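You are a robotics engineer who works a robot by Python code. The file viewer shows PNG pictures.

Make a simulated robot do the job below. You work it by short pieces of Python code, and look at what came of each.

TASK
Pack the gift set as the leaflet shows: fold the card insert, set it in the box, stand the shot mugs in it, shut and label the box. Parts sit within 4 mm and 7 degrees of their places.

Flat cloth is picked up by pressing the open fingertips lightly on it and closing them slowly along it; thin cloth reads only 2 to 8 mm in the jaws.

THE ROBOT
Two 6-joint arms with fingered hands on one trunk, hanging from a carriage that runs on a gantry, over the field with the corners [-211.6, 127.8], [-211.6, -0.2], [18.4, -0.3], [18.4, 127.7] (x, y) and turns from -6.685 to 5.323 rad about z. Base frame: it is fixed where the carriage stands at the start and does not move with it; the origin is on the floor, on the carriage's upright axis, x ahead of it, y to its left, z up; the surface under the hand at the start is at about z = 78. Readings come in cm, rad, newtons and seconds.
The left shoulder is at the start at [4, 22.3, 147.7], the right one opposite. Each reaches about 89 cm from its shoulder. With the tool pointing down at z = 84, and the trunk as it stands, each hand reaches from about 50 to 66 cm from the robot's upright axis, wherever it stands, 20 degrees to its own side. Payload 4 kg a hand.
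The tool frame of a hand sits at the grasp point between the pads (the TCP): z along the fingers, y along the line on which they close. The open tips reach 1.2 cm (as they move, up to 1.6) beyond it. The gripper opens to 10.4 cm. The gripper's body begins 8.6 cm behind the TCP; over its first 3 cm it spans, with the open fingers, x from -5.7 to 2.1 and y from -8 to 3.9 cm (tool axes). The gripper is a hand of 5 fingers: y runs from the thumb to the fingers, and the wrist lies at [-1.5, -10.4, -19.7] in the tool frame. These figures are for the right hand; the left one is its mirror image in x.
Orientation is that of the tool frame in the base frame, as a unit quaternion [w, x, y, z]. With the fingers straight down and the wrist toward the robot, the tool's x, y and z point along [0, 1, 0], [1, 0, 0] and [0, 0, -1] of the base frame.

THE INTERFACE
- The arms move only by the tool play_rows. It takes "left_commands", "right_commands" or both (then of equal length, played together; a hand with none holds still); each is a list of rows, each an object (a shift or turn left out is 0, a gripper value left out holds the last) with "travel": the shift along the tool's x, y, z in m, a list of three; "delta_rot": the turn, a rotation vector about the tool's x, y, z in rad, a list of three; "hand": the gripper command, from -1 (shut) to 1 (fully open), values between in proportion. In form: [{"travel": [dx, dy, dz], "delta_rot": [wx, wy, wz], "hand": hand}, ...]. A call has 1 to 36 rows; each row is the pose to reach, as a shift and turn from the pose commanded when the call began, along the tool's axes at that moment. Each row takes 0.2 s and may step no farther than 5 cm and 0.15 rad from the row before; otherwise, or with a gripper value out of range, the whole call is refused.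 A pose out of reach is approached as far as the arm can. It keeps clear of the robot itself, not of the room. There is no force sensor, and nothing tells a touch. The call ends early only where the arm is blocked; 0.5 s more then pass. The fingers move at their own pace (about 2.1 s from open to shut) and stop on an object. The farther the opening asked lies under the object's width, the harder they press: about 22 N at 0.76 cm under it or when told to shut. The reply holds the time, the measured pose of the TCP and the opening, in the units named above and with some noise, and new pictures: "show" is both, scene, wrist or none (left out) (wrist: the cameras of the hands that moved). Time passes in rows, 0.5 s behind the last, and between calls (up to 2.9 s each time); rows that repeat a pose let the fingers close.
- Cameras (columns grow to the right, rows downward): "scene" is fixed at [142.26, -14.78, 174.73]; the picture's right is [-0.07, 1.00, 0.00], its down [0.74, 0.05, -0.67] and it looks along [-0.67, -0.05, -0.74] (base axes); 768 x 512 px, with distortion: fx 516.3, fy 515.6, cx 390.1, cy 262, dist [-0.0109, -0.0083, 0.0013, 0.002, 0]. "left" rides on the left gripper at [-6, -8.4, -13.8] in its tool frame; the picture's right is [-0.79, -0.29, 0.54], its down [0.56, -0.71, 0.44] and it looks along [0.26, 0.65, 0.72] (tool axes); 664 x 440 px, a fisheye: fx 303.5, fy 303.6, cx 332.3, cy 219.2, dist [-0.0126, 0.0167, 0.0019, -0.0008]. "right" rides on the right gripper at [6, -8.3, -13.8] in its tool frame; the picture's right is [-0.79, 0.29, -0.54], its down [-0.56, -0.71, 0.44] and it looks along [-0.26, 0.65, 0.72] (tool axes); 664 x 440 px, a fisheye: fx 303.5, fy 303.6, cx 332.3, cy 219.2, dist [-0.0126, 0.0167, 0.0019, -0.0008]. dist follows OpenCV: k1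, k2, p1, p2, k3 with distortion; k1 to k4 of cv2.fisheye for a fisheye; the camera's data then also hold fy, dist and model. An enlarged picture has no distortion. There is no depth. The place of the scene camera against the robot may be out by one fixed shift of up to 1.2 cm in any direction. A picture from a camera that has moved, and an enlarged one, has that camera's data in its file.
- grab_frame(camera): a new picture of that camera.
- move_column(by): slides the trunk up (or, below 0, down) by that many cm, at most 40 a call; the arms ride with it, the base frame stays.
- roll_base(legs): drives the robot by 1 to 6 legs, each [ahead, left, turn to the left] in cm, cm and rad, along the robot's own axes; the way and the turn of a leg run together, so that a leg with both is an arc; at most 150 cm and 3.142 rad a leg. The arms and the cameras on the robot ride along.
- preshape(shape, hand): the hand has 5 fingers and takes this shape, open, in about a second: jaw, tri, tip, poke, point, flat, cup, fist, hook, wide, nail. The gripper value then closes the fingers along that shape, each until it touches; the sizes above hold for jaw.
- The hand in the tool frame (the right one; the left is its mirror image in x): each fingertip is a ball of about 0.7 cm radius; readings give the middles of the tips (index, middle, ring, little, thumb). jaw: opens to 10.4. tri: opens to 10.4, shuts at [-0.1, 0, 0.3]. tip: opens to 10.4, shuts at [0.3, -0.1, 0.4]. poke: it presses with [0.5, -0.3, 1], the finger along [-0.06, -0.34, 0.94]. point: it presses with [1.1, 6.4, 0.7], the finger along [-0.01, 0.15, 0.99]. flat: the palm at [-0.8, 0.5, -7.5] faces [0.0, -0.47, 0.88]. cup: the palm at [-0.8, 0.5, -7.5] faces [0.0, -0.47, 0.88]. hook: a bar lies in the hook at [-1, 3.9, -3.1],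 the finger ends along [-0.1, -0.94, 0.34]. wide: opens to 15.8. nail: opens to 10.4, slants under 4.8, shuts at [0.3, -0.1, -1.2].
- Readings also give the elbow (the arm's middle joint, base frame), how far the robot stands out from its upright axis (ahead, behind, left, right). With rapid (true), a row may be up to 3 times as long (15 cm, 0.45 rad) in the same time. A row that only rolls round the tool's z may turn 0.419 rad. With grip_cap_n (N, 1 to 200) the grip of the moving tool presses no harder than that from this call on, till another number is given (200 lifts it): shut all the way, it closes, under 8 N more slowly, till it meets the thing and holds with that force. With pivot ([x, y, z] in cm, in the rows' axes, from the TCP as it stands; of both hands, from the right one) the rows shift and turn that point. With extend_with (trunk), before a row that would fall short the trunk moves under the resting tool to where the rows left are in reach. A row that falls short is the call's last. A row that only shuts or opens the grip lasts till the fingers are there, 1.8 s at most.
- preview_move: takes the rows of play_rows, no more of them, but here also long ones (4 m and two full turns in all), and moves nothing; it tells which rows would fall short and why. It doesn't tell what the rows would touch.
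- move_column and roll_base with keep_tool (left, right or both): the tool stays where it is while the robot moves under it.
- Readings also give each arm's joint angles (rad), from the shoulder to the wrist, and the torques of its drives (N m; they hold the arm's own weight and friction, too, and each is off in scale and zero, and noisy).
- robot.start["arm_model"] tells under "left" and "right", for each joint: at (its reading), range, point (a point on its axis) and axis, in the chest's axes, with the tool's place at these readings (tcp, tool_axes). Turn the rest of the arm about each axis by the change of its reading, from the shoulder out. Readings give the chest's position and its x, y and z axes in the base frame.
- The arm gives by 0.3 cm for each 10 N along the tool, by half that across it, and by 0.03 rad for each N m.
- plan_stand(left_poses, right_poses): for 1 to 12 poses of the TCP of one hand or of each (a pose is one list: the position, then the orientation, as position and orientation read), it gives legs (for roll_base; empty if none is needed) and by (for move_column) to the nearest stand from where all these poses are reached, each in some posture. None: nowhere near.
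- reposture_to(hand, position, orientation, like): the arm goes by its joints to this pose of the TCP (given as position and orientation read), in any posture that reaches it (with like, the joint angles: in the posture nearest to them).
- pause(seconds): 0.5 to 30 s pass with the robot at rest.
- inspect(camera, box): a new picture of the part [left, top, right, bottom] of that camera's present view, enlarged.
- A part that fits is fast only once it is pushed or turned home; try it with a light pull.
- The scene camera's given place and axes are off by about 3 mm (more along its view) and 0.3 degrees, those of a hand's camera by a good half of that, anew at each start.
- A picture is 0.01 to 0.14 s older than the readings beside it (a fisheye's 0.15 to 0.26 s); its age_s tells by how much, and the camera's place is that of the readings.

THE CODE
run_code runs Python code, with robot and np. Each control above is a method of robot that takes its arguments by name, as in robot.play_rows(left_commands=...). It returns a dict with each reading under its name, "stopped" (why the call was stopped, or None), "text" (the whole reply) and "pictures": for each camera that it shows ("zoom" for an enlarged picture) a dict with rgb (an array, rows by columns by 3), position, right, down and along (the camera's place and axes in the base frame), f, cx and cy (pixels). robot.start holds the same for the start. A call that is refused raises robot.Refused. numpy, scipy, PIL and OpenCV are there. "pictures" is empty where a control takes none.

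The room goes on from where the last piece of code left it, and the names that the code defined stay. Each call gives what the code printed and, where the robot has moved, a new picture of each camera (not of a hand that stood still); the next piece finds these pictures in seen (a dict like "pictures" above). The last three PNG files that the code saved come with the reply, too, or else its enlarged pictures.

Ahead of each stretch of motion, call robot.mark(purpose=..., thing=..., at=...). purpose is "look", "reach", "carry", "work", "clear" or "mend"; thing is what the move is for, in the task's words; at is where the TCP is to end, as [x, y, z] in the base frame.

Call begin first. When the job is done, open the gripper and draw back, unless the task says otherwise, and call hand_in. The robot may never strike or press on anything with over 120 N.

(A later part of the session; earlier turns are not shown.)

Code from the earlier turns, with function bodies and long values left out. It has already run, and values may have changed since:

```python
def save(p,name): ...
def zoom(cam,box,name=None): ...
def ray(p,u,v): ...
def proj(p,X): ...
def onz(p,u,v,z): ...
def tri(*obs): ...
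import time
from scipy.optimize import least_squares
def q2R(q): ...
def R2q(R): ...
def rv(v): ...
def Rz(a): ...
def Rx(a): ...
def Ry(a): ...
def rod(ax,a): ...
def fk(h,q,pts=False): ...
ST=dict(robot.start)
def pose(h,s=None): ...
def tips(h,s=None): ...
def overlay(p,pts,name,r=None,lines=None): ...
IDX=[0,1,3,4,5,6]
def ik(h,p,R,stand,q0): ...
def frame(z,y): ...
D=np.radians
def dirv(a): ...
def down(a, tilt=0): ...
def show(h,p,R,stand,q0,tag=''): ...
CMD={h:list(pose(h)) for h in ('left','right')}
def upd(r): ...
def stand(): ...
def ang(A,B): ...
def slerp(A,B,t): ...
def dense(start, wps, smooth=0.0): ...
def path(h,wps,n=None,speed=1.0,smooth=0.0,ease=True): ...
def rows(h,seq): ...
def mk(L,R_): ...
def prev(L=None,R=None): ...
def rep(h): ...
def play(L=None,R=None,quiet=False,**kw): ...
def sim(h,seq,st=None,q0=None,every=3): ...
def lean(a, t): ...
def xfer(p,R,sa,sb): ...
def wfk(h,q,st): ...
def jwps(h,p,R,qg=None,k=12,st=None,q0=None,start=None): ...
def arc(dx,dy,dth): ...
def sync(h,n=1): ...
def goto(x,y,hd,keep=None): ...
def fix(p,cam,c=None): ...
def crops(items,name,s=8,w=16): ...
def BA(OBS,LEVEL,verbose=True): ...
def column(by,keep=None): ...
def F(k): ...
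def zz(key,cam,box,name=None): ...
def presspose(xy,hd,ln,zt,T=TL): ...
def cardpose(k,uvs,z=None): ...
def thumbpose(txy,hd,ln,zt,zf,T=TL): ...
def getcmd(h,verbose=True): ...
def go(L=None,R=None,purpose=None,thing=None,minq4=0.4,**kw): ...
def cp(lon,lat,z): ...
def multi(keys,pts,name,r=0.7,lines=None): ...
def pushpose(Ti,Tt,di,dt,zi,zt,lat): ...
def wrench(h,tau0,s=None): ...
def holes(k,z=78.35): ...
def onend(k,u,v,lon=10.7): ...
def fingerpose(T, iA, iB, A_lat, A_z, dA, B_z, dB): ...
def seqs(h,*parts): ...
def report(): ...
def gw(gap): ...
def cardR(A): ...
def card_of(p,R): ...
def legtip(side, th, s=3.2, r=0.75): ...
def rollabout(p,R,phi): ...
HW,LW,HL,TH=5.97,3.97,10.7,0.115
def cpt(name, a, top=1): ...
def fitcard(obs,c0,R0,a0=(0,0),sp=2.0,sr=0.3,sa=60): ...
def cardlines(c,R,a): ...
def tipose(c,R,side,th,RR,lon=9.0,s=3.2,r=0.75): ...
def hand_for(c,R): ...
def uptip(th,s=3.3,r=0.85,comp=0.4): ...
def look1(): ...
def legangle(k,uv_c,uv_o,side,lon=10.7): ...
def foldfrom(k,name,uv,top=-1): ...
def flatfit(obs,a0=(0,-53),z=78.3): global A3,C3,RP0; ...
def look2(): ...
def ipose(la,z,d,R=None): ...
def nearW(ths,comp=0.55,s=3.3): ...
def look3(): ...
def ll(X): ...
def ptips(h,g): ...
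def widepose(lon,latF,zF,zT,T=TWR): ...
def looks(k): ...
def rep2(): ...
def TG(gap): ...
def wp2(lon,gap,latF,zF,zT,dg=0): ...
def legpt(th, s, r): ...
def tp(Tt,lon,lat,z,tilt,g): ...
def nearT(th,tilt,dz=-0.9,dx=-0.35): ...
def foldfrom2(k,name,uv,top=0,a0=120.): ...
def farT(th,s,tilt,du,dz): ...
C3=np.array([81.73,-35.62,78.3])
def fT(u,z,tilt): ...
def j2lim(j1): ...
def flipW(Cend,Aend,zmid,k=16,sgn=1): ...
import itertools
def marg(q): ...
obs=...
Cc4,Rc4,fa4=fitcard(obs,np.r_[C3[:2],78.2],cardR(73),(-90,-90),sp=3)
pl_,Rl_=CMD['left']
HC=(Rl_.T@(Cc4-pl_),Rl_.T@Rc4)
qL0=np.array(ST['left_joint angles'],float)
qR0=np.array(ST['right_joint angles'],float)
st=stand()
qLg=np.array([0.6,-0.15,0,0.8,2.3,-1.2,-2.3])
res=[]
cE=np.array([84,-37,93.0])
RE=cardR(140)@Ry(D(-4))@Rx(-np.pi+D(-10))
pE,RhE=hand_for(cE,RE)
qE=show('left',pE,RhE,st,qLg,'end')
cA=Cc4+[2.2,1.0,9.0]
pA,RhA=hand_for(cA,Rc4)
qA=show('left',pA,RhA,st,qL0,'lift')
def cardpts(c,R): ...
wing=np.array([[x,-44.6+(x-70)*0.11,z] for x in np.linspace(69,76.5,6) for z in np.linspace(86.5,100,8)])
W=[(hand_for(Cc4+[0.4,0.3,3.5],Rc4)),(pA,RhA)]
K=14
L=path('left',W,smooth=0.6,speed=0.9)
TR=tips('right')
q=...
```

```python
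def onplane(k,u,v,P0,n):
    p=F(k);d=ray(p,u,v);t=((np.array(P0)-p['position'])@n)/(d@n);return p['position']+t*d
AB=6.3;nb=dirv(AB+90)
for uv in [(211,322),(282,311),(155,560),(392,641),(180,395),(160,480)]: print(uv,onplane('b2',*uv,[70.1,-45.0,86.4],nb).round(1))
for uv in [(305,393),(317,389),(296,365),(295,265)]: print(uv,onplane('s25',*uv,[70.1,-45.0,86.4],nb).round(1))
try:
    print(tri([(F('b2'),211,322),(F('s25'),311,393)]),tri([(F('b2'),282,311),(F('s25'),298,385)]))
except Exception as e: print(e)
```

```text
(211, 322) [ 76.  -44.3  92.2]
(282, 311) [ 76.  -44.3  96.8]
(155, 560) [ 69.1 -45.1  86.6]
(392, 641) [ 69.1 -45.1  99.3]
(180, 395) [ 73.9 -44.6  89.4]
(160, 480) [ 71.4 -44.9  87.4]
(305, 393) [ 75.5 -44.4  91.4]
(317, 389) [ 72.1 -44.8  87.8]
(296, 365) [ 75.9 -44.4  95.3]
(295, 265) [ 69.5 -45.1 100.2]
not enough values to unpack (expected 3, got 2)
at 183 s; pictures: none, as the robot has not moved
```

```python
wing=np.array([[x,-45.1+(x-69.1)*0.11,z] for x,z0,z1 in[(69.1,86.6,99.3),(71.4,87.4,98.5),(73.9,89.4,97.6),(76,92.2,96.8)] for z in np.linspace(z0,z1,7)])
wall=np.array([[69+1.2*t,-31.1-13.8*t,z] for t in np.linspace(0,1,8) for z in(80,83,86.5)])
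OBST=np.vstack([wing,wall])
def cardpts(c,R): return np.array([c+R@np.array([l,w,h]) for l in np.linspace(-10.7,10.7,15) for w in(-6.1,6.1) for h in(0,4)])
from scipy.interpolate import CubicSpline
tk=np.linspace(0,1,6)
def qpath(x,N):
    Q=np.vstack([qL0[IDX],x.reshape(4,6),qE[IDX]]);cs=CubicSpline(tk,Q,bc_type='natural');out=[]
    for v in cs(np.linspace(0,1,N)):
        q=np.zeros(7);q[IDX]=v;out.append(q)
    return out
def cost(x):
    r=[];prevX=None;Q=qpath(x,21);TRr=np.vstack([TR,TR+[0,0,3]])
    for i,q in enumerate(Q):
        T,O,P=wfk('left',q,st);c,R=card_of(T,O);X=cardpts(c,R);t=i/20
        zreq=78.0+min(3.5,t*25)
        dO=np.linalg.norm(X[:,None]-OBST,axis=2).min()
        r+=[3*max(0,zreq-X[:,2].min()),3*max(0,min(3.3,2.3+t*10)-dO),2*max(0,5-np.linalg.norm(X[:,None]-TRr,axis=2).min()),20*max(0,min(0.25,0.08+t)-marg(q)),10*max(0,0.65+q[5]),1*max(0,c[1]+33)]
        Y=np.vstack([X[[0,1,-4,-3]],T,P[5]])
        if prevX is not None: r+=list(0.25*(Y-prevX).ravel())+list(2.5*(q-Q[i-1])[IDX])
        prevX=Y
    return np.array(r)
x0=np.array([(qA*(1-t)+qE*t)[IDX] for t in(0,0.25,0.5,0.75)]).ravel()
t_=time.time();s=least_squares(cost,x0,max_nfev=40);print(time.time()-t_,s.cost)
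Q=qpath(s.x,25)
for q in Q:
    T,O,P=wfk('left',q,st);c,R=card_of(T,O);X=cardpts(c,R)
    print(q[IDX].round(2),'m%.2f'%marg(q),c.round(0),'A%.0f'%np.degrees(np.arctan2(R[1,0],R[0,0])),'pit%.0f'%np.degrees(np.arcsin(R[2,0])),'zmin %.1f'%X[:,2].min(),'obst %.1f'%np.linalg.norm(X[:,None]-OBST,axis=2).min(),'R %.1f'%np.linalg.norm(X[:,None]-TR,axis=2).min(),'T',T.round(0),'wr',P[5].round(0))
```

```text
13.415764331817627 192.77710462911034
[ 0.61 -0.27  1.22  0.29 -1.19  2.3 ] m0.15 [ 82. -35.  78.] A73 pit-1 zmin 78.1 obst 2.9 R 21.7 T [ 85. -26.  78.] wr [77. -9. 91.]
[ 0.61 -0.26  1.32  0.3  -1.32  2.22] m0.18 [ 80. -34.  80.] A67 pit2 zmin 79.4 obst 0.7 R 20.9 T [ 84. -25.  80.] wr [77. -8. 93.]
[ 0.61 -0.25  1.41  0.3  -1.45  2.13] m0.22 [ 78. -32.  81.] A62 pit6 zmin 80.1 obst 0.7 R 18.9 T [ 83. -23.  83.] wr [77. -6. 96.]
[ 0.61 -0.24  1.49  0.31 -1.56  2.06] m0.25 [ 76. -31.  83.] A57 pit9 zmin 81.0 obst 1.1 R 16.9 T [ 81. -22.  85.] wr [76. -5. 98.]
[ 0.61 -0.24  1.57  0.31 -1.65  2.  ] m0.27 [ 74. -29.  85.] A54 pit12 zmin 82.1 obst 2.6 R 15.0 T [ 80. -21.  87.] wr [ 76.  -4. 101.]
[ 0.63 -0.24  1.63  0.31 -1.71  1.96] m0.24 [ 74. -28.  87.] A52 pit14 zmin 83.5 obst 2.5 R 13.0 T [ 80. -21.  89.] wr [ 75.  -4. 103.]
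[ 0.65 -0.24  1.68  0.31 -1.74  1.93] m0.21 [ 74. -28.  89.] A51 pit15 zmin 85.3 obst 2.1 R 10.6 T [ 80. -20.  92.] wr [ 75.  -3. 105.]
[ 0.67 -0.25  1.7   0.31 -1.74  1.91] m0.21 [ 74. -28.  92.] A51 pit16 zmin 87.3 obst 4.0 R 7.9 T [ 80. -21.  95.] wr [ 75.  -3. 107.]
[ 0.71 -0.26  1.71  0.32 -1.73  1.85] m0.22 [ 74. -29.  94.] A50 pit18 zmin 89.2 obst 3.8 R 5.2 T [ 80. -22.  98.] wr [ 74.  -3. 109.]
[ 0.76 -0.28  1.71  0.34 -1.72  1.76] m0.23 [ 73. -30.  97.] A47 pit21 zmin 90.7 obst 3.3 R 3.7 T [ 80. -23. 101.] wr [ 75.  -4. 111.]
[ 0.81 -0.29  1.68  0.39 -1.71  1.59] m0.23 [ 72. -31.  99.] A41 pit27 zmin 91.1 obst 3.7 R 2.7 T [ 79. -25. 104.] wr [ 75.  -5. 113.]
[ 0.88 -0.31  1.63  0.47 -1.71  1.37] m0.22 [ 70. -32. 100.] A33 pit35 zmin 90.6 obst 5.9 R 4.1 T [ 77. -27. 106.] wr [ 75.  -7. 115.]
[ 0.95 -0.31  1.56  0.55 -1.72  1.1 ] m0.22 [ 69. -32. 100.] A25 pit46 zmin 89.8 obst 6.8 R 7.3 T [ 75. -29. 108.] wr [ 76.  -9. 117.]
[ 1.02 -0.31  1.48  0.65 -1.72  0.84] m0.23 [ 68. -32. 101.] A19 pit57 zmin 89.1 obst 4.6 R 9.9 T [ 74. -30. 109.] wr [ 77. -10. 119.]
[ 1.08 -0.3   1.39  0.75 -1.71  0.61] m0.24 [ 69. -32. 101.] A18 pit65 zmin 88.9 obst 2.8 R 8.8 T [ 73. -31. 110.] wr [ 79. -12. 120.]
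[ 1.13 -0.26  1.3   0.84 -1.68  0.43] m0.27 [ 71. -32. 101.] A22 pit71 zmin 89.0 obst 4.3 R 7.9 T [ 74. -31. 111.] wr [ 80. -12. 120.]
[ 1.17 -0.21  1.2   0.93 -1.64  0.31] m0.31 [ 73. -32. 101.] A31 pit72 zmin 88.9 obst 6.2 R 8.0 T [ 76. -30. 111.] wr [ 83. -11. 120.]
[ 1.19 -0.15  1.12  1.02 -1.58  0.2 ] m0.37 [ 76. -32. 100.] A41 pit72 zmin 88.1 obst 5.8 R 6.6 T [ 78. -29. 110.] wr [ 85. -10. 118.]
[ 1.18 -0.1   1.05  1.12 -1.51  0.08] m0.44 [ 78. -31.  99.] A53 pit69 zmin 86.7 obst 4.3 R 4.8 T [ 80. -28. 109.] wr [ 87.  -8. 116.]
[ 1.14 -0.06  1.01  1.23 -1.43 -0.09] m0.52 [ 80. -32.  97.] A68 pit66 zmin 84.7 obst 2.8 R 4.1 T [ 81. -28. 107.] wr [ 88.  -7. 112.]
[ 1.07 -0.04  1.01  1.37 -1.35 -0.34] m0.56 [ 81. -33.  95.] A86 pit59 zmin 82.8 obst 4.3 R 4.4 T [ 82. -28. 104.] wr [ 88.  -7. 107.]
[ 0.96 -0.04  1.04  1.52 -1.27 -0.68] m0.59 [ 82. -36.  93.] A101 pit48 zmin 82.1 obst 3.8 R 5.7 T [ 81. -29. 101.] wr [ 87.  -7. 101.]
[ 0.84 -0.06  1.1   1.68 -1.18 -1.07] m0.65 [ 83. -38.  93.] A113 pit33 zmin 83.2 obst 3.0 R 7.9 T [ 79. -30.  98.] wr [84. -8. 95.]
[ 0.69 -0.09  1.17  1.85 -1.09 -1.5 ] m0.72 [ 83. -39.  93.] A126 pit18 zmin 84.8 obst 3.2 R 10.4 T [ 77. -31.  96.] wr [80. -9. 89.]
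[ 0.54 -0.13  1.24  2.03 -1.   -1.95] m0.63 [ 84. -37.  93.] A140 pit4 zmin 87.3 obst 3.7 R 11.8 T [ 76. -30.  94.] wr [ 75. -10.  84.]
at 183 s; pictures: none, as the robot has not moved
```

```python
def flip(A1,cm,pm,N=30):
    ts=[0,0.12,0.3,0.55,0.8,1.0]
    from scipy.interpolate import PchipInterpolator as PC
    A=PC(ts,[73.3,76,A1-6,A1,0.5*(A1+140),140]);ph=PC(ts,[1.0,0,-25,-90,-155,-190]);pt=PC(ts,[1.5,1.5,pm*0.5,pm,pm*0.4,-4])
    C=PC(ts,np.array([Cc4,Cc4+[1.5,0.6,4.0],[cm[0],cm[1],87.5],cm,(np.array(cm)+cE)/2+[0.5,0,0.5],cE]))
    return [hand_for(C(t),cardR(A(t))@Ry(D(pt(t)))@Rx(D(ph(t)))) for t in np.linspace(0,1,N+1)[1:]]
def evalp(W,pr=False):
    q=qL0.copy();mm=9;ob=99;jm=0;em=0;j6=-9;rm=99;tot=0
    for i,(p,R) in enumerate(W):
        q2,e,P=ik('left',p,R,st,q);jm=max(jm,np.abs(q2-q).max());tot+=np.abs(q2-q).sum();q=q2;c,Rc_=card_of(p,R);X=cardpts(c,Rc_)
        d=np.linalg.norm(X[:,None]-OBST,axis=2).min();dr=np.linalg.norm(X[:,None]-TR,axis=2).min()
        mm=min(mm,marg(q));em=max(em,e);j6=max(j6,q[5]);rm=min(rm,dr)
        if i>1: ob=min(ob,d)
        if pr: print('e%.1f'%e,q[IDX].round(2),'m%.2f'%marg(q),c.round(0),'zmin %.1f'%X[:,2].min(),'ob %.1f'%d,'R %.1f'%dr,'wr',P[5].round(0))
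    return np.round([mm,em,ob,rm,j6,jm,tot],2)
for A1,cx,pm in itertools.product([80,90,100],[83,85],[-10,0,10]):
    print(A1,cx,pm,evalp(flip(A1,[cx,-34,91],pm)))
```

```text
80 83 -10 [-0.4   2.73  0.68  7.18 -0.43  0.51 15.3 ]
80 83 0 [-0.2   4.36  0.73  6.81 -0.39  0.64 14.7 ]
80 83 10 [ -0.4  101.55   1.     6.14  -0.35   1.69  17.44]
80 85 -10 [-0.07  3.56  2.29  7.8  -0.42  0.54 13.76]
80 85 0 [ -0.4  102.26   2.22   7.44  -0.37   1.58  17.49]
80 85 10 [-0.05  7.58  2.16  6.76 -0.36  0.75 14.32]
90 83 -10 [-0.62  5.77  1.72  7.1  -0.28  0.67 16.58]
90 83 0 [-0.63  4.28  1.34  6.96 -0.22  0.94 15.97]
90 83 10 [-0.64  5.17  1.1   6.37 -0.18  1.14 15.77]
90 85 -10 [ -0.56 102.41   2.31   7.75  -0.26   1.75  19.02]
90 85 0 [ -0.58 102.63   2.24   7.62  -0.2    1.93  18.46]
90 85 10 [ -0.58 101.85   2.18   7.11  -0.18   1.55  18.56]
100 83 -10 [-0.68 12.74  1.98  7.04  1.56  0.26 10.99]
100 83 0 [-0.69 11.25  1.8   7.02  1.75  0.92 13.95]
100 83 10 [ -0.69 101.8    1.66   6.63  -0.02   1.88  23.06]
100 85 -10 [-0.62 10.18  2.39  7.64  1.54  0.42 12.43]
100 85 0 [ -0.63 102.28   2.33   7.73   0.01   1.84  22.18]
100 85 10 [-0.64  8.99  2.27  7.22 -0.    1.54 20.13]
at 183 s; pictures: none, as the robot has not moved
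```

```python
print(evalp(flip(80,[85,-34,91],-10),True))
```

```text
e0.0 [ 0.61 -0.28  1.26  0.26 -1.22  2.35] m0.10 [ 82. -35.  80.] zmin 79.2 ob 3.0 R 20.3 wr [76. -9. 92.]
e0.0 [ 0.61 -0.28  1.28  0.25 -1.24  2.37] m0.08 [ 82. -35.  81.] zmin 80.3 ob 3.4 R 19.2 wr [76. -9. 93.]
e0.0 [ 0.62 -0.29  1.3   0.24 -1.25  2.38] m0.09 [ 83. -35.  82.] zmin 81.5 ob 3.3 R 18.1 wr [76. -9. 94.]
e0.0 [ 0.63 -0.28  1.32  0.24 -1.26  2.38] m0.11 [ 83. -35.  83.] zmin 82.5 ob 2.6 R 17.1 wr [77. -8. 95.]
e0.0 [ 0.63 -0.28  1.33  0.22 -1.25  2.36] m0.12 [ 84. -35.  84.] zmin 83.4 ob 2.3 R 16.4 wr [77. -8. 96.]
e0.0 [ 0.63 -0.28  1.35  0.21 -1.22  2.31] m0.12 [ 84. -34.  85.] zmin 84.0 ob 2.3 R 15.9 wr [76. -8. 96.]
e0.0 [ 0.62 -0.28  1.38  0.19 -1.17  2.24] m0.10 [ 85. -34.  86.] zmin 84.1 ob 2.5 R 14.6 wr [76. -8. 96.]
e0.0 [ 0.6  -0.29  1.4   0.19 -1.1   2.15] m0.07 [ 85. -34.  87.] zmin 84.1 ob 2.8 R 13.3 wr [76. -7. 96.]
e0.0 [ 0.58 -0.29  1.42  0.19 -1.02  2.07] m0.03 [ 85. -34.  88.] zmin 84.0 ob 3.1 R 12.2 wr [75. -7. 96.]
e0.0 [ 0.55 -0.29  1.44  0.22 -0.93  1.97] m-0.01 [ 85. -34.  88.] zmin 83.8 ob 3.4 R 11.3 wr [75. -7. 95.]
e0.0 [ 0.52 -0.29  1.45  0.27 -0.81  1.85] m-0.05 [ 85. -34.  89.] zmin 83.6 ob 3.9 R 10.7 wr [74. -7. 93.]
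e0.0 [ 0.5  -0.28  1.45  0.36 -0.68  1.68] m-0.05 [ 85. -34.  89.] zmin 83.3 ob 4.5 R 10.3 wr [74. -7. 92.]
e0.0 [ 0.48 -0.26  1.44  0.53 -0.56  1.44] m0.02 [ 85. -34.  90.] zmin 83.0 ob 5.3 R 9.9 wr [74. -6. 90.]
e0.0 [ 0.48 -0.22  1.42  0.82 -0.47  1.12] m0.17 [ 85. -34.  90.] zmin 82.9 ob 5.2 R 8.9 wr [74. -6. 87.]
e0.0 [ 0.49 -0.16  1.37  1.24 -0.42  0.68] m0.44 [ 85. -34.  91.] zmin 82.9 ob 4.2 R 8.2 wr [75. -6. 85.]
e0.0 [ 0.53 -0.08  1.26  1.78 -0.45  0.13] m0.81 [ 85. -34.  91.] zmin 83.0 ob 3.4 R 7.8 wr [76. -7. 84.]
e0.0 [ 0.59 -0.03  1.07  2.2  -0.59 -0.34] m0.60 [ 85. -34.  91.] zmin 83.0 ob 2.8 R 7.8 wr [78. -7. 82.]
e0.0 [ 0.68 -0.01  0.84  2.45 -0.8  -0.68] m0.35 [ 85. -34.  91.] zmin 82.9 ob 2.5 R 8.1 wr [79. -7. 80.]
e0.0 [ 0.81 -0.    0.52  2.6  -1.06 -0.97] m0.07 [ 85. -34.  92.] zmin 83.0 ob 2.5 R 8.5 wr [80. -8. 79.]
e1.4 [ 0.82 -0.01  0.48  2.65 -1.18 -1.14] m0.03 [ 85. -34.  92.] zmin 83.3 ob 2.6 R 8.1 wr [79. -8. 78.]
e2.6 [ 0.82 -0.01  0.48  2.67 -1.28 -1.29] m0.03 [ 85. -35.  92.] zmin 83.7 ob 2.9 R 8.1 wr [79. -8. 78.]
e3.3 [ 0.82 -0.01  0.48  2.66 -1.35 -1.43] m0.03 [ 85. -35.  92.] zmin 84.3 ob 3.3 R 8.2 wr [79. -9. 78.]
e3.6 [ 0.83 -0.01  0.48  2.63 -1.41 -1.57] m0.03 [ 85. -35.  92.] zmin 84.9 ob 3.8 R 8.5 wr [79. -9. 79.]
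e3.3 [ 0.84 -0.01  0.48  2.59 -1.44 -1.69] m0.03 [ 85. -36.  92.] zmin 85.6 ob 4.5 R 8.8 wr [80. -9. 79.]
e2.5 [ 0.85 -0.02  0.48  2.53 -1.45 -1.81] m0.03 [ 85. -36.  93.] zmin 86.2 ob 5.0 R 9.2 wr [80. -9. 80.]
e3.5 [ 0.91 -0.02  0.38  2.47 -1.48 -1.95] m-0.07 [ 85. -36.  93.] zmin 86.8 ob 5.6 R 9.7 wr [80. -9. 80.]
e0.0 [ 0.83 -0.03  0.58  2.39 -1.37 -1.99] m0.13 [ 85. -36.  93.] zmin 87.5 ob 5.6 R 10.2 wr [80. -9. 81.]
e0.0 [ 0.7  -0.05  0.87  2.29 -1.22 -1.98] m0.42 [ 84. -36.  93.] zmin 88.2 ob 5.0 R 10.7 wr [79. -9. 82.]
e0.0 [ 0.61 -0.08  1.08  2.17 -1.1  -1.97] m0.63 [ 84. -37.  93.] zmin 87.7 ob 4.2 R 11.3 wr [ 77. -10.  83.]
e0.0 [ 0.54 -0.13  1.24  2.03 -1.   -1.95] m0.63 [ 84. -37.  93.] zmin 87.3 ob 3.7 R 11.8 wr [ 75. -10.  84.]
[-0.07  3.56  2.29  7.8  -0.42  0.54 13.76]
at 183 s; pictures: none, as the robot has not moved
```

```python
from scipy.interpolate import PchipInterpolator as PC
def flip2(x,N=26):
    ts=[0,0.13,0.33,0.55,0.77,1.0];K=np.vstack([[73.3,1.5,*Cc4],x.reshape(4,5),[140,-4,*cE]])
    f=PC(ts,K);ph=PC(ts,[1.0,0,-35,-90,-140,-190])
    return [hand_for(f(t)[2:],cardR(f(t)[0])@Ry(D(f(t)[1]))@Rx(D(ph(t)))) for t in np.linspace(0,1,N+1)[1:]]
x0=np.array([[74,1.5,84,-34.5,83],[74,-3,86,-33.5,89],[82,-8,86,-33.5,93],[112,-8,85,-35,95]],float).ravel()
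def cost(x):
    q=qL0.copy();r=[]
    for i,(p,R) in enumerate(flip2(x,20)):
        q2,e,P=ik('left',p,R,st,q);c,Rc_=card_of(p,R);X=cardpts(c,Rc_);t=(i+1)/20
        d=np.linalg.norm(X[:,None]-OBST,axis=2).min();dr=np.linalg.norm(X[:,None]-TR,axis=2).min()
        r+=[e,20*max(0,min(0.2,0.1+t)-marg(q2)),2*max(0,3.2-d),max(0,5-dr),10*max(0,0.5+q2[5]),2*max(0,78+min(3.5,t*25)-X[:,2].min()),max(0,c[1]+33.2)]+list(1.5*(q2-q)[IDX]);q=q2
    return np.r_[r,(x-x0)*np.tile([0.02,0.03,0.1,0.1,0.1],4)]
t_=time.time();s=least_squares(cost,x0,max_nfev=12,diff_step=2e-3,x_scale=np.tile([4,4,1,1,1],4));print(time.time()-t_,s.cost,s.x.reshape(4,5).round(1))
xf=s.x;print(evalp(flip2(xf,30),True))
```

```text
6.504229307174683 2.173329235530357 [[ 66.    5.4  84.2 -34.4  82.3]
 [ 57.    7.2  86.7 -33.6  87.1]
 [ 74.8 -11.   86.1 -33.2  91.6]
 [113.9 -15.   84.7 -34.1  95.4]]
e0.0 [ 0.65 -0.24  1.18  0.37 -1.21  2.29] m0.32 [ 82. -35.  79.] zmin 78.8 ob 3.0 R 20.3 wr [78. -8. 91.]
e0.0 [ 0.69 -0.2   1.14  0.44 -1.22  2.25] m0.51 [ 83. -35.  80.] zmin 79.7 ob 3.7 R 19.2 wr [80. -7. 92.]
e0.0 [ 0.74 -0.17  1.09  0.51 -1.23  2.21] m0.64 [ 84. -35.  81.] zmin 80.5 ob 4.0 R 18.1 wr [82. -7. 92.]
e0.0 [ 0.78 -0.15  1.04  0.56 -1.23  2.18] m0.59 [ 84. -34.  82.] zmin 81.3 ob 3.9 R 17.1 wr [83. -7. 93.]
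e0.0 [ 0.81 -0.13  0.99  0.62 -1.21  2.12] m0.54 [ 85. -34.  83.] zmin 81.9 ob 4.2 R 16.4 wr [84. -6. 93.]
e0.0 [ 0.83 -0.11  0.96  0.68 -1.16  2.02] m0.51 [ 85. -34.  84.] zmin 82.1 ob 4.7 R 15.9 wr [85. -6. 92.]
e0.0 [ 0.83 -0.09  0.93  0.77 -1.08  1.89] m0.48 [ 86. -34.  85.] zmin 82.2 ob 5.2 R 14.6 wr [85. -5. 91.]
e0.0 [ 0.83 -0.07  0.91  0.88 -1.    1.74] m0.46 [ 86. -34.  86.] zmin 82.2 ob 5.5 R 13.2 wr [85. -4. 90.]
e0.0 [ 0.83 -0.05  0.88  1.01 -0.92  1.57] m0.43 [ 87. -34.  86.] zmin 82.2 ob 5.4 R 12.0 wr [85. -4. 89.]
e0.0 [ 0.82 -0.04  0.87  1.15 -0.85  1.4 ] m0.42 [ 87. -34.  87.] zmin 82.3 ob 5.4 R 11.1 wr [85. -4. 87.]
e0.0 [ 0.78 -0.03  0.9   1.25 -0.78  1.24] m0.45 [ 87. -34.  88.] zmin 82.6 ob 5.3 R 10.5 wr [84. -4. 86.]
e0.0 [ 0.74 -0.03  0.96  1.34 -0.71  1.07] m0.51 [ 87. -33.  89.] zmin 83.2 ob 5.5 R 10.3 wr [83. -4. 85.]
e0.0 [ 0.71 -0.03  1.01  1.45 -0.65  0.86] m0.56 [ 87. -33.  89.] zmin 84.0 ob 5.4 R 9.6 wr [82. -4. 85.]
e0.0 [ 0.68 -0.03  1.05  1.58 -0.61  0.62] m0.60 [ 86. -33.  90.] zmin 83.5 ob 4.7 R 9.0 wr [82. -4. 85.]
e0.0 [ 0.66 -0.02  1.07  1.74 -0.59  0.35] m0.62 [ 86. -33.  91.] zmin 83.3 ob 4.0 R 8.4 wr [81. -5. 84.]
e0.0 [ 0.66 -0.    1.06  1.92 -0.61  0.07] m0.61 [ 86. -33.  91.] zmin 83.4 ob 3.5 R 7.9 wr [81. -5. 84.]
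e0.0 [ 0.66  0.01  1.02  2.12 -0.65 -0.22] m0.57 [ 86. -33.  92.] zmin 83.6 ob 3.2 R 7.6 wr [80. -5. 83.]
e0.0 [ 0.65  0.01  1.02  2.25 -0.69 -0.46] m0.55 [ 86. -33.  93.] zmin 83.7 ob 3.1 R 7.2 wr [80. -6. 83.]
e0.0 [ 0.62  0.    1.05  2.35 -0.7  -0.67] m0.45 [ 86. -33.  93.] zmin 84.1 ob 3.5 R 6.8 wr [79. -6. 83.]
e0.0 [ 0.59 -0.01  1.1   2.4  -0.71 -0.86] m0.40 [ 85. -33.  94.] zmin 84.5 ob 3.9 R 6.5 wr [77. -7. 83.]
e0.0 [ 0.56 -0.03  1.16  2.43 -0.72 -1.03] m0.37 [ 85. -34.  95.] zmin 85.0 ob 4.4 R 6.0 wr [76. -8. 84.]
e0.0 [ 0.54 -0.05  1.2   2.43 -0.73 -1.18] m0.37 [ 85. -34.  95.] zmin 85.5 ob 4.7 R 5.3 wr [75. -8. 84.]
e0.0 [ 0.53 -0.06  1.23  2.41 -0.76 -1.3 ] m0.39 [ 85. -34.  95.] zmin 85.8 ob 4.9 R 4.9 wr [75. -8. 84.]
e0.0 [ 0.52 -0.06  1.24  2.37 -0.79 -1.39] m0.43 [ 85. -34.  95.] zmin 86.2 ob 5.0 R 5.0 wr [75. -8. 84.]
e0.0 [ 0.52 -0.07  1.25  2.33 -0.83 -1.49] m0.47 [ 84. -35.  95.] zmin 86.6 ob 5.2 R 5.3 wr [75. -9. 85.]
e0.0 [ 0.53 -0.08  1.25  2.28 -0.87 -1.59] m0.52 [ 84. -35.  95.] zmin 87.1 ob 5.2 R 6.0 wr [75. -9. 85.]
e0.0 [ 0.53 -0.09  1.25  2.23 -0.91 -1.68] m0.57 [ 84. -35.  95.] zmin 87.7 ob 5.3 R 7.1 wr [75. -9. 85.]
e0.0 [ 0.53 -0.1   1.25  2.17 -0.94 -1.77] m0.63 [ 84. -36.  94.] zmin 88.3 ob 5.6 R 8.4 wr [75. -9. 85.]
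e0.0 [ 0.54 -0.11  1.25  2.1  -0.98 -1.86] m0.69 [ 84. -36.  94.] zmin 88.2 ob 5.0 R 10.0 wr [ 75. -10.  85.]
e0.0 [ 0.54 -0.13  1.24  2.03 -1.   -1.95] m0.63 [ 84. -37.  93.] zmin 87.3 ob 3.7 R 11.8 wr [ 75. -10.  84.]
[ 0.32  0.02  3.13  4.87 -0.59  0.29  9.73]
at 183 s; pictures: none, as the robot has not moved
```

```python
L=path('left',flip2(xf,40),n=36,smooth=0.15)
print(max(ang(a[1],b[1]) for a,b in zip(L,L[1:])))
r=go(L,None,purpose='carry',thing='card insert')
if r is not None:
    print(ST['left_fingertips'])
    zz('s44','scene',[230,270,400,410],'s44.png'); zz('l44','left',[160,140,520,440],'l44.png'); zz('r44','right',[20,120,420,440],'r44.png')
```

```text
0.11619965893223377
PREVIEW left hand would fall short: row 34 (row 34: the arm would meet the robot's body; short by 1.1 cm and 5.637 rad; another posture of the arm reaches the last pose; with extend_with the robot looks for a place from which the rows are in reach)
left fingertips at the last pose, as now bent (base frame): [[75.4, -31.0, 94.1], [77.0, -30.7, 94.4], [78.4, -30.0, 94.5], [79.8, -28.3, 95.0], [76.1, -30.5, 93.0]]
at 183 s; pictures: scene
```

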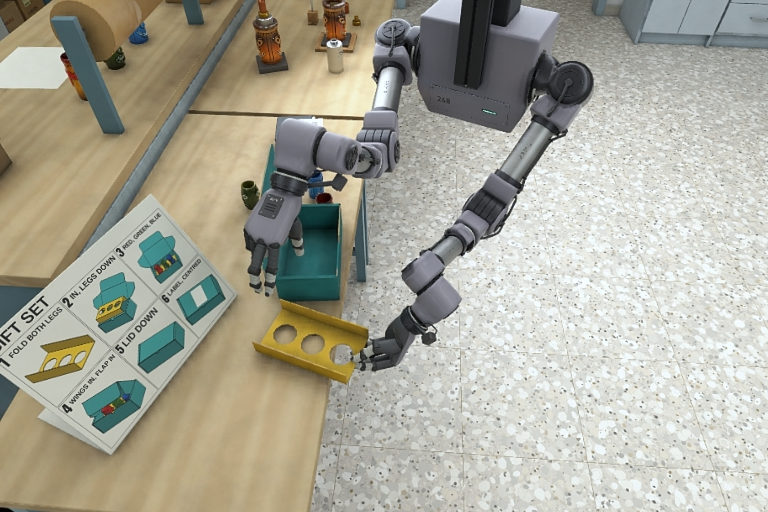

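```python
_rows0=rows
def rows(h,seq):
    out=_rows0(h,seq);pv=np.zeros(3)
    for o in out:
        v=np.array(o['delta_rot']);n=np.linalg.norm(v)
        if n>1e-6:
            alt=v*(n-2*np.pi)/n
            if np.linalg.norm(alt-pv)<np.linalg.norm(v-pv): v=alt
        o['delta_rot']=v.tolist();pv=v
    return out
print(robot.preview_move(**mk(L,None))['text'])
```

```text
every row is in reach
left fingertips at the last pose, as now bent (base frame): [[75.4, -31.0, 94.1], [77.0, -30.7, 94.4], [78.4, -30.0, 94.5], [79.8, -28.3, 95.0], [76.1, -30.5, 93.0]]
at 183 s; pictures: scene
```

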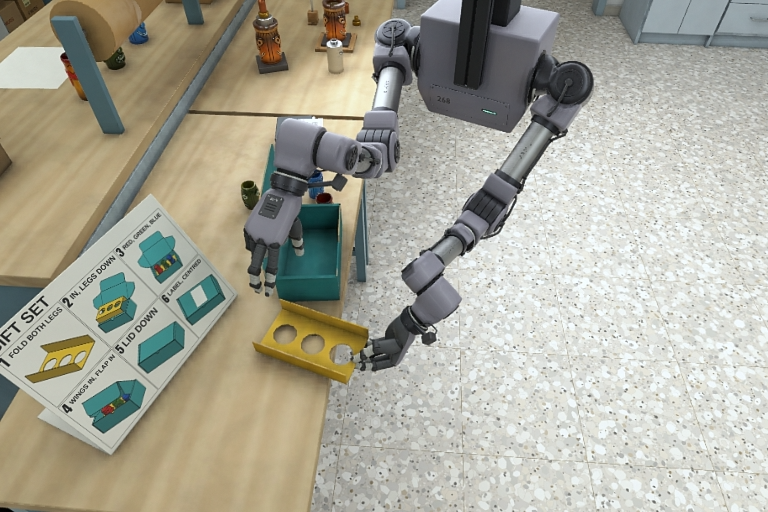

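```python
r=go(L,None,purpose='carry',thing='card insert')
if r is not None:
    print(ST['left_fingertips'])
    zz('s44','scene',[230,270,400,410],'s44.png'); zz('l44','left',[160,140,520,440],'l44.png'); zz('r44','right',[20,120,420,440],'r44.png')
```

```text
left pos [ 76.01 -30.37  93.59] err [-0.07  0.12  0.07] rot err [ 0.002 -0.013 -0.004] gap 0.15 
   q [0.543, -0.122, 0.0, 1.237, 2.03, -1.012, -1.965] tau [17.35, -3.83, -0.44, 7.36, 1.31, -0.09, 0.0] elb [47.62, 7.19, 86.02]
[[-0.61, 0.75, 0.32], [0.99, 0.71, 0.37], [2.59, 0.46, 0.12], [4.41, 0.51, -1.38], [-0.03, -0.37, 0.07]]
at 190 s; pictures: scene, left, s44.png, l44.png, r44.png
```

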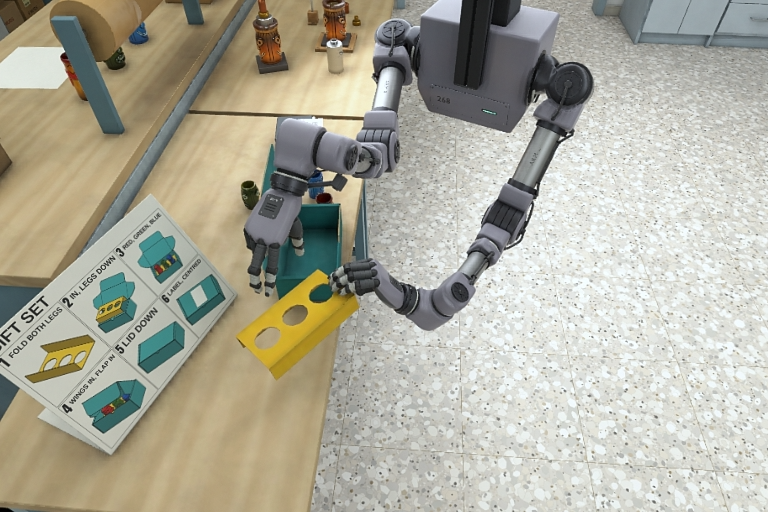

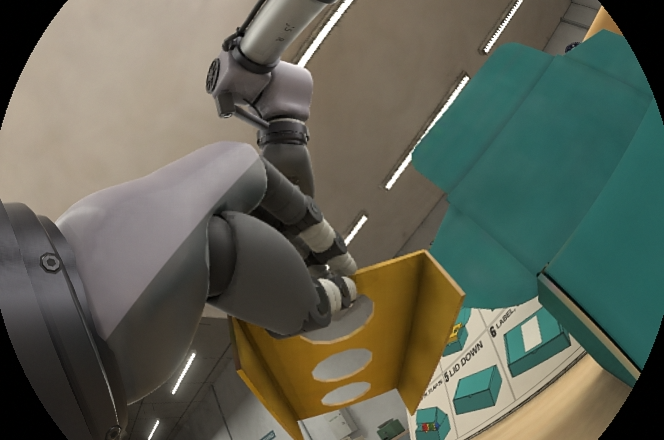

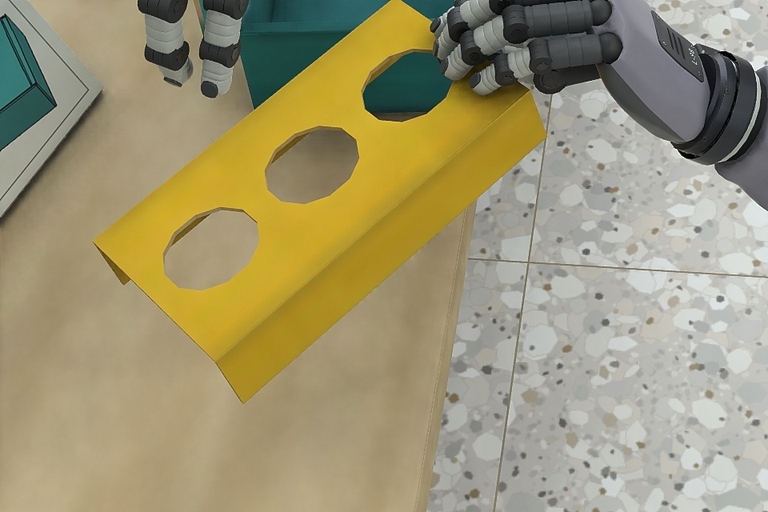

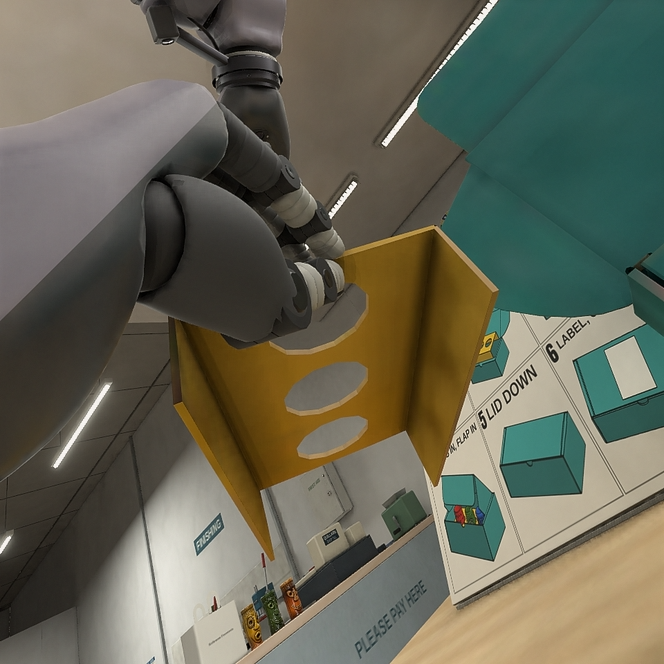

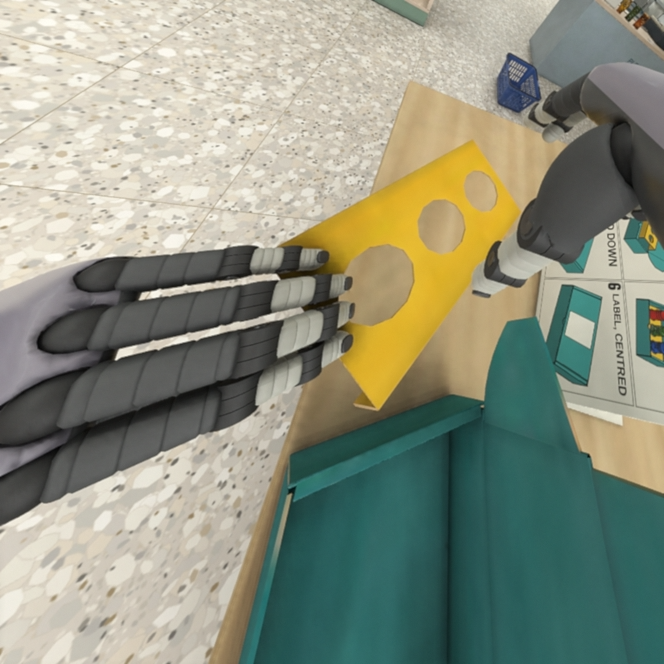

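```python
c0,R0=card_of(*CMD['left'])
obs=[('s44','fcB',94,242,-1),('s44','ncB',218,364,-1),('s44','noB',243,403,-1),('s44','noF',547,135,-1),('s44','ncF',529,91,-1),('s44','foB',125,285,0),
('l44','fcF',436,228,0),('l44','foF',496,291,0),('l44','foB',436,486,0),('l44','fcB',405,430),('l44','ncB',261,489),('l44','noF',177,404,0),('l44','noB',273,559,0),
('r44','ncB',472,141,-1),('r44','fcF',377,409,-1),('r44','ncF',281,245,-1)]
Cc5,Rc5,fa5=fitcard(obs,c0,R0,(-93,-88),sp=3)
print(np.degrees(np.arctan2(Rc5[1,0],Rc5[0,0])),Rc5[:,2]);print(((tips('left')-Cc5)@Rc5).round(2))
def holes_(c,R): return [[c+R@np.array([l+2.63*np.cos(t),2.63*np.sin(t),-TH]) for t in np.linspace(0,2*np.pi,25)] for l in(-6.81,0,6.81)]
overlay(F('s44'),[],'o1.png',lines=holes_(Cc5,Rc5));overlay(F('r44'),[],'o2.png',lines=holes_(Cc5,Rc5))
RG=frame(Rc5[:,2],-Rc5[:,0]);show('right',Cc5,RG,stand(),ST['right_joint angles']);print(ST['right_fingertips'])
```

```text
centre [ 84.23 -37.07  92.46] d [ 0.23 -0.07 -0.54] rot [-1.5  2.9  2.1] folds [-94.  -87.2] res 17.4
138.44569956242924 [ 0.03842897  0.22918655 -0.97262364]
[[10.87 -1.17 -0.59]
 [ 9.98  0.15 -0.76]
 [ 9.3   1.64 -0.68]
 [ 9.59  3.98 -0.71]
 [10.53 -0.53  0.48]]
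 right err 0.01 q [ 1.19 -0.3   0.7  -0.25 -1.38  0.63] elb [ 46. -25. 104.] wr [ 75. -36. 113.]
[[1.08, 5.89, 0.33], [-1.04, 5.88, 0.39], [-2.59, -0.75, -5.49], [-4.17, -0.98, -6.23], [-0.11, -5.83, 0.16]]
at 190 s; pictures: o1.png, o2.png
```

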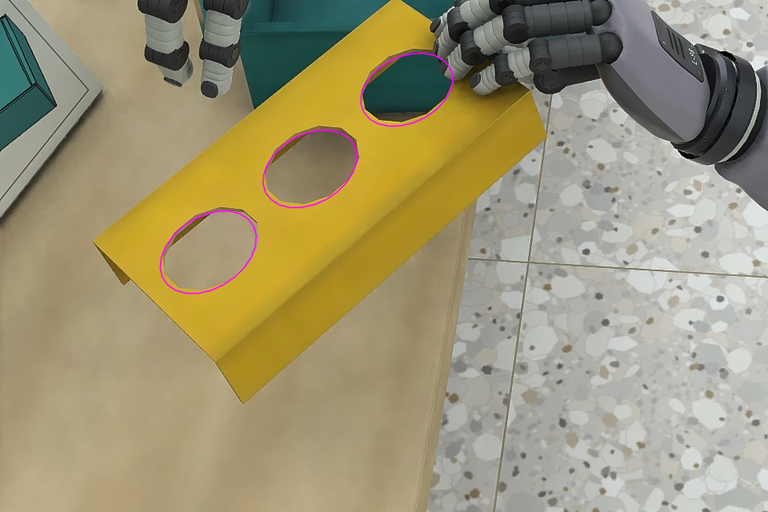

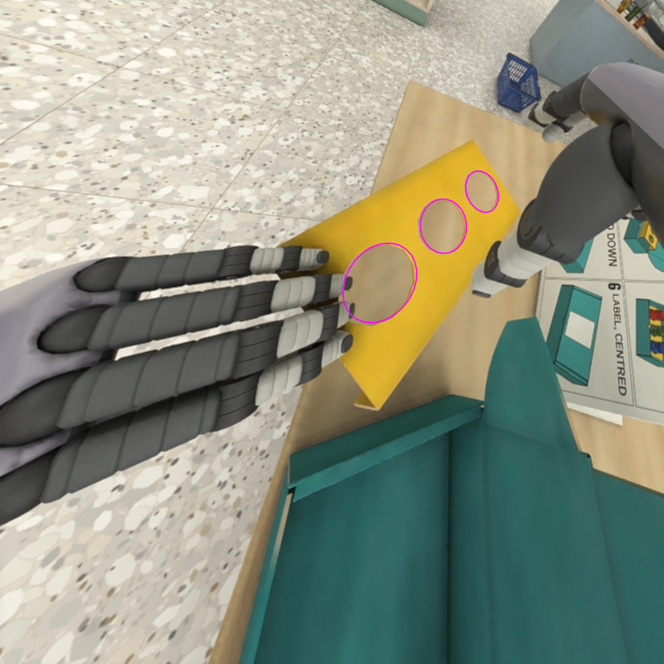

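```python
obs=obs[:-1]+[('s44','h-1',211,249,-1),('s44','h0',312,165,-1),('r44','h0',441,227,-1),('r44','h-1',481,191,-1)]
Cc5,Rc5,fa5=fitcard(obs,c0,R0,(-93,-88),sp=3)
print(((tips('left')-Cc5)@Rc5).round(2))
RG=frame(Rc5[:,2],-Rc5[:,0])
pG=Cc5+RG@np.array([0,0.1,0.25])
Rs=path('right',[(pG-RG[:,2]*7,RG),(pG-RG[:,2]*3.2,RG)],smooth=0.5,n=10)
sim('right',Rs)
for p,R,g in Rs[::2]: print((((p+np.array(ST['right_fingertips'])[[0,1,4]]@R.T)-Cc5)@Rc5).round(1).tolist())
r=go(None,Rs,purpose='reach',thing='card insert')
if r is not None:
    print(((tips('right')-Cc5)@Rc5).round(2))
    zz('s45','scene',[230,270,400,410],'s45.png'); zz('l45','left',[260,230,440,440],'l45.png'); zz('r45','right',[160,100,460,440],'r45.png')
```

```text
centre [ 84.05 -36.86  92.42] d [ 0.05  0.14 -0.58] rot [-0.6  2.2  1.4] folds [-94.1 -89.8] res 3.4
[[10.61 -1.07 -0.77]
 [ 9.71  0.24 -0.96]
 [ 9.    1.72 -0.9 ]
 [ 9.27  4.06 -0.96]
 [10.28 -0.42  0.28]]
   2 [ 83.3 -38.1 103.1] e0.0 [ 1.23 -0.32  0.96 -0.27 -1.48  0.27] elb [ 47. -25. 105.] wr [ 71. -35. 122.]
   5 [ 83.7 -38.3 100.3] e0.0 [ 1.27 -0.29  0.8  -0.24 -1.48  0.49] elb [ 47. -26. 107.] wr [ 73. -36. 120.]
   8 [ 84.  -37.7  96.1] e0.0 [ 1.24 -0.29  0.72 -0.24 -1.44  0.6 ] elb [ 47. -25. 106.] wr [ 74. -36. 116.]
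   9 [ 84.  -37.5  95.3] e0.0 [ 1.23 -0.3   0.72 -0.25 -1.42  0.6 ] elb [ 47. -25. 106.] wr [ 74. -36. 115.]
right rows 10 worst 0.01 jump 0.07
[[-3.7, 3.9, -12.8], [-4.4, 1.9, -13.2], [6.6, -1.6, -11.1]]
[[-4.4, 3.1, -11.0], [-5.0, 1.1, -11.3], [6.5, -1.2, -9.7]]
[[-5.2, 2.2, -9.0], [-5.5, 0.1, -9.1], [6.2, -0.7, -8.3]]
[[-5.8, 1.3, -6.8], [-5.9, -0.8, -6.8], [5.8, -0.2, -6.8]]
[[-6.0, 1.1, -3.4], [-6.0, -1.0, -3.4], [5.7, -0.1, -3.6]]
right pos [ 84.18 -37.43  95.2 ] err [ 0.16  0.11 -0.09] rot err [-0.002 -0.005  0.002] gap 9.85 
   q [1.227, -0.3, 0.0, 0.721, -0.251, -1.414, 0.6] tau [23.32, -2.51, 0.04, 7.91, -0.97, 0.66, 0.07] elb [46.45, -25.55, 105.49]
[[-5.94  1.36 -2.6 ]
 [-6.04 -0.85 -2.46]
 [ 0.61 -2.43 -8.31]
 [ 0.84 -4.01 -9.05]
 [ 5.67  0.04 -2.64]]
at 193 s; pictures: scene, right, s45.png, l45.png, r45.png
```

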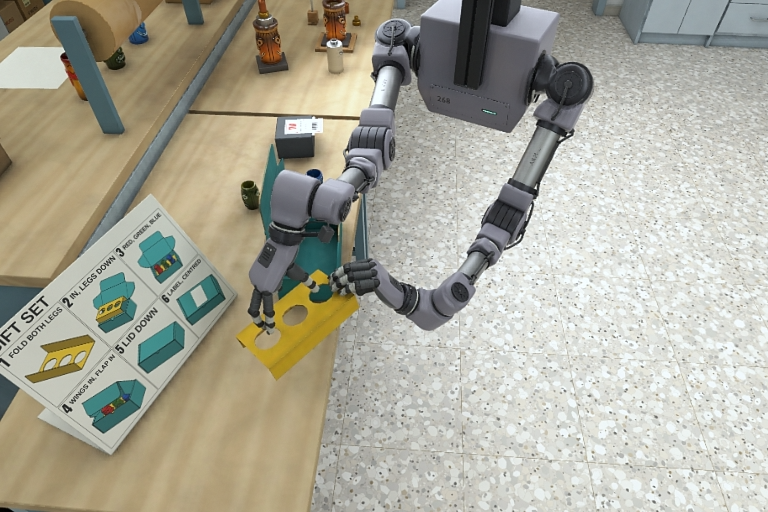

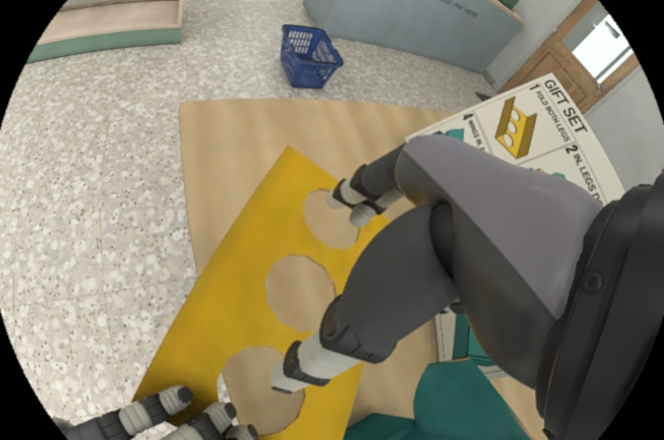

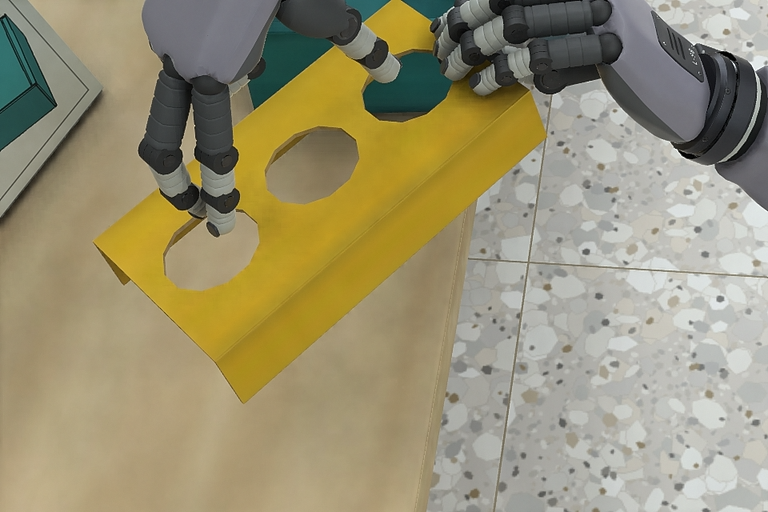

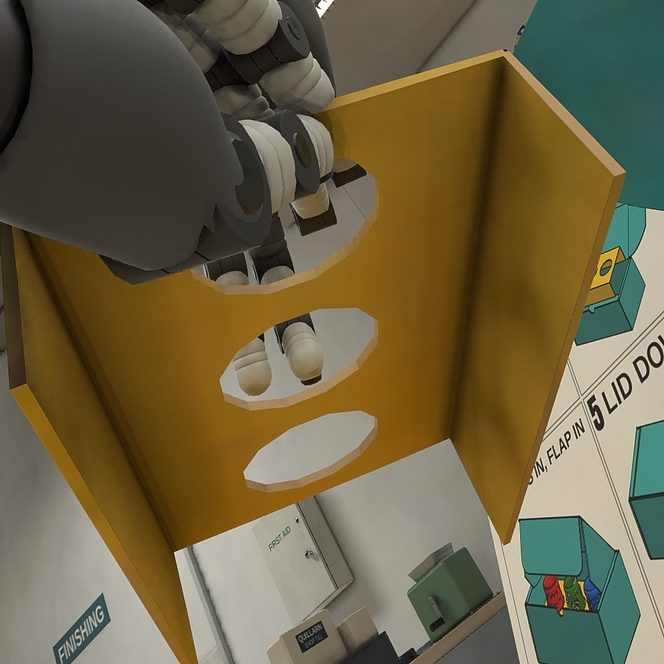

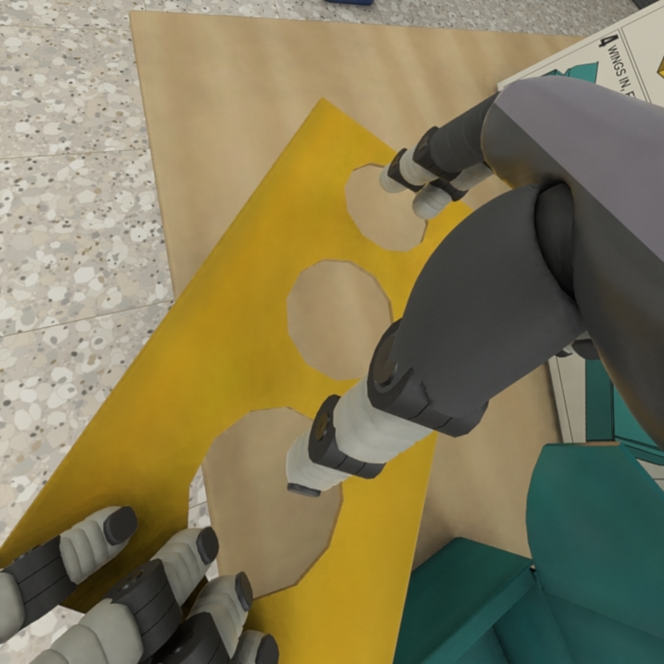

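```python
overlay(F('r45'),list(tips('right')[[0,1,4]]),'o2.png',r=0.6,lines=holes_(Cc5,Rc5))
P0=Cc5-Rc5[:,2]*0.115
for uv in [(324,97),(346,181),(360,165),(374,237),(402,251),(423,243),(287,312),(300,272),(325,260),(303,361),(333,379),(203,463),(217,436),(250,410),(288,407),(252,598),(297,585),(329,547)]:
    X=(onplane('r45',*uv,P0,Rc5[:,2])-Cc5)@Rc5;l=6.81*np.round(X[0]/6.81);print(uv,X[:2].round(2),np.hypot(X[0]-l,X[1]).round(2))
```

```text
(324, 97) [-10.55   5.95] 6.7
(346, 181) [-6.45  2.7 ] 2.72
(360, 165) [-7.95  2.43] 2.69
(374, 237) [-4.5   0.15] 2.32
(402, 251) [-4.77 -1.53] 2.55
(423, 243) [-6.02 -2.53] 2.65
(287, 312) [1.08 2.34] 2.58
(300, 272) [-0.72  2.62] 2.72
(325, 260) [-1.88  1.88] 2.66
(303, 361) [2.45 0.9 ] 2.61
(333, 379) [ 2.49 -0.53] 2.55
(203, 463) [6.72 2.54] 2.55
(217, 436) [5.91 2.54] 2.7
(250, 410) [4.8  1.94] 2.79
(288, 407) [4.15 0.72] 2.76
(252, 598) [ 9.21 -0.63] 2.48
(297, 585) [ 8.56 -1.89] 2.58
(329, 547) [ 7.37 -2.57] 2.63
at 193 s; pictures: o2.png
```

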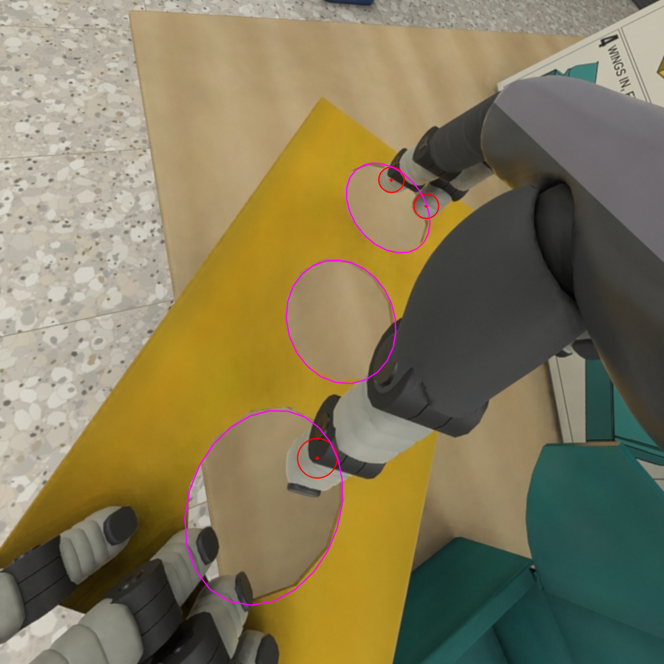

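```python
pG=Cc5+RG@np.array([-0.17,0.08,0.12])
Rs=path('right',[(pG,RG)],n=4)
gt=lambda gap: gap/5.2-1
Rs+=[(pG,RG,1.0),(pG,RG,gt(8.8)),(pG,RG,gt(7.4)),(pG,RG,gt(7.4)),(pG,RG,gt(7.4))]
r=go(None,Rs,purpose='reach',thing='card insert',grip_cap_n=12)
if r is not None:
    print(((tips('right')-Cc5)@Rc5).round(2),ST['right_fingertips'])
    zz('s46','scene',[230,270,400,410],'s46.png'); zz('l46','left',[260,230,440,440],'l46.png'); zz('r46','right',[160,100,460,440],'r46.png')
```

```text
right pos [ 84.01 -36.93  92.21] err [ 0.    0.08 -0.05] rot err [-0.001 -0.007  0.001] gap 8.08 
   q [1.171, -0.309, 0.0, 0.735, -0.271, -1.372, 0.607] tau [23.06, -2.66, 0.03, 7.9, -1.13, 0.65, 0.09] elb [45.75, -24.68, 103.73]
[[-4.76  0.89  0.5 ]
 [-4.6  -1.07  0.55]
 [ 0.64 -2.76 -5.69]
 [ 0.86 -4.32 -6.2 ]
 [ 4.55 -0.09  0.51]] [[0.99, 4.72, 0.34], [-0.96, 4.56, 0.38], [-2.62, -0.65, -5.89], [-4.17, -0.88, -6.41], [0.04, -4.59, 0.3]]
at 195 s; pictures: scene, right, s46.png, l46.png, r46.png
```

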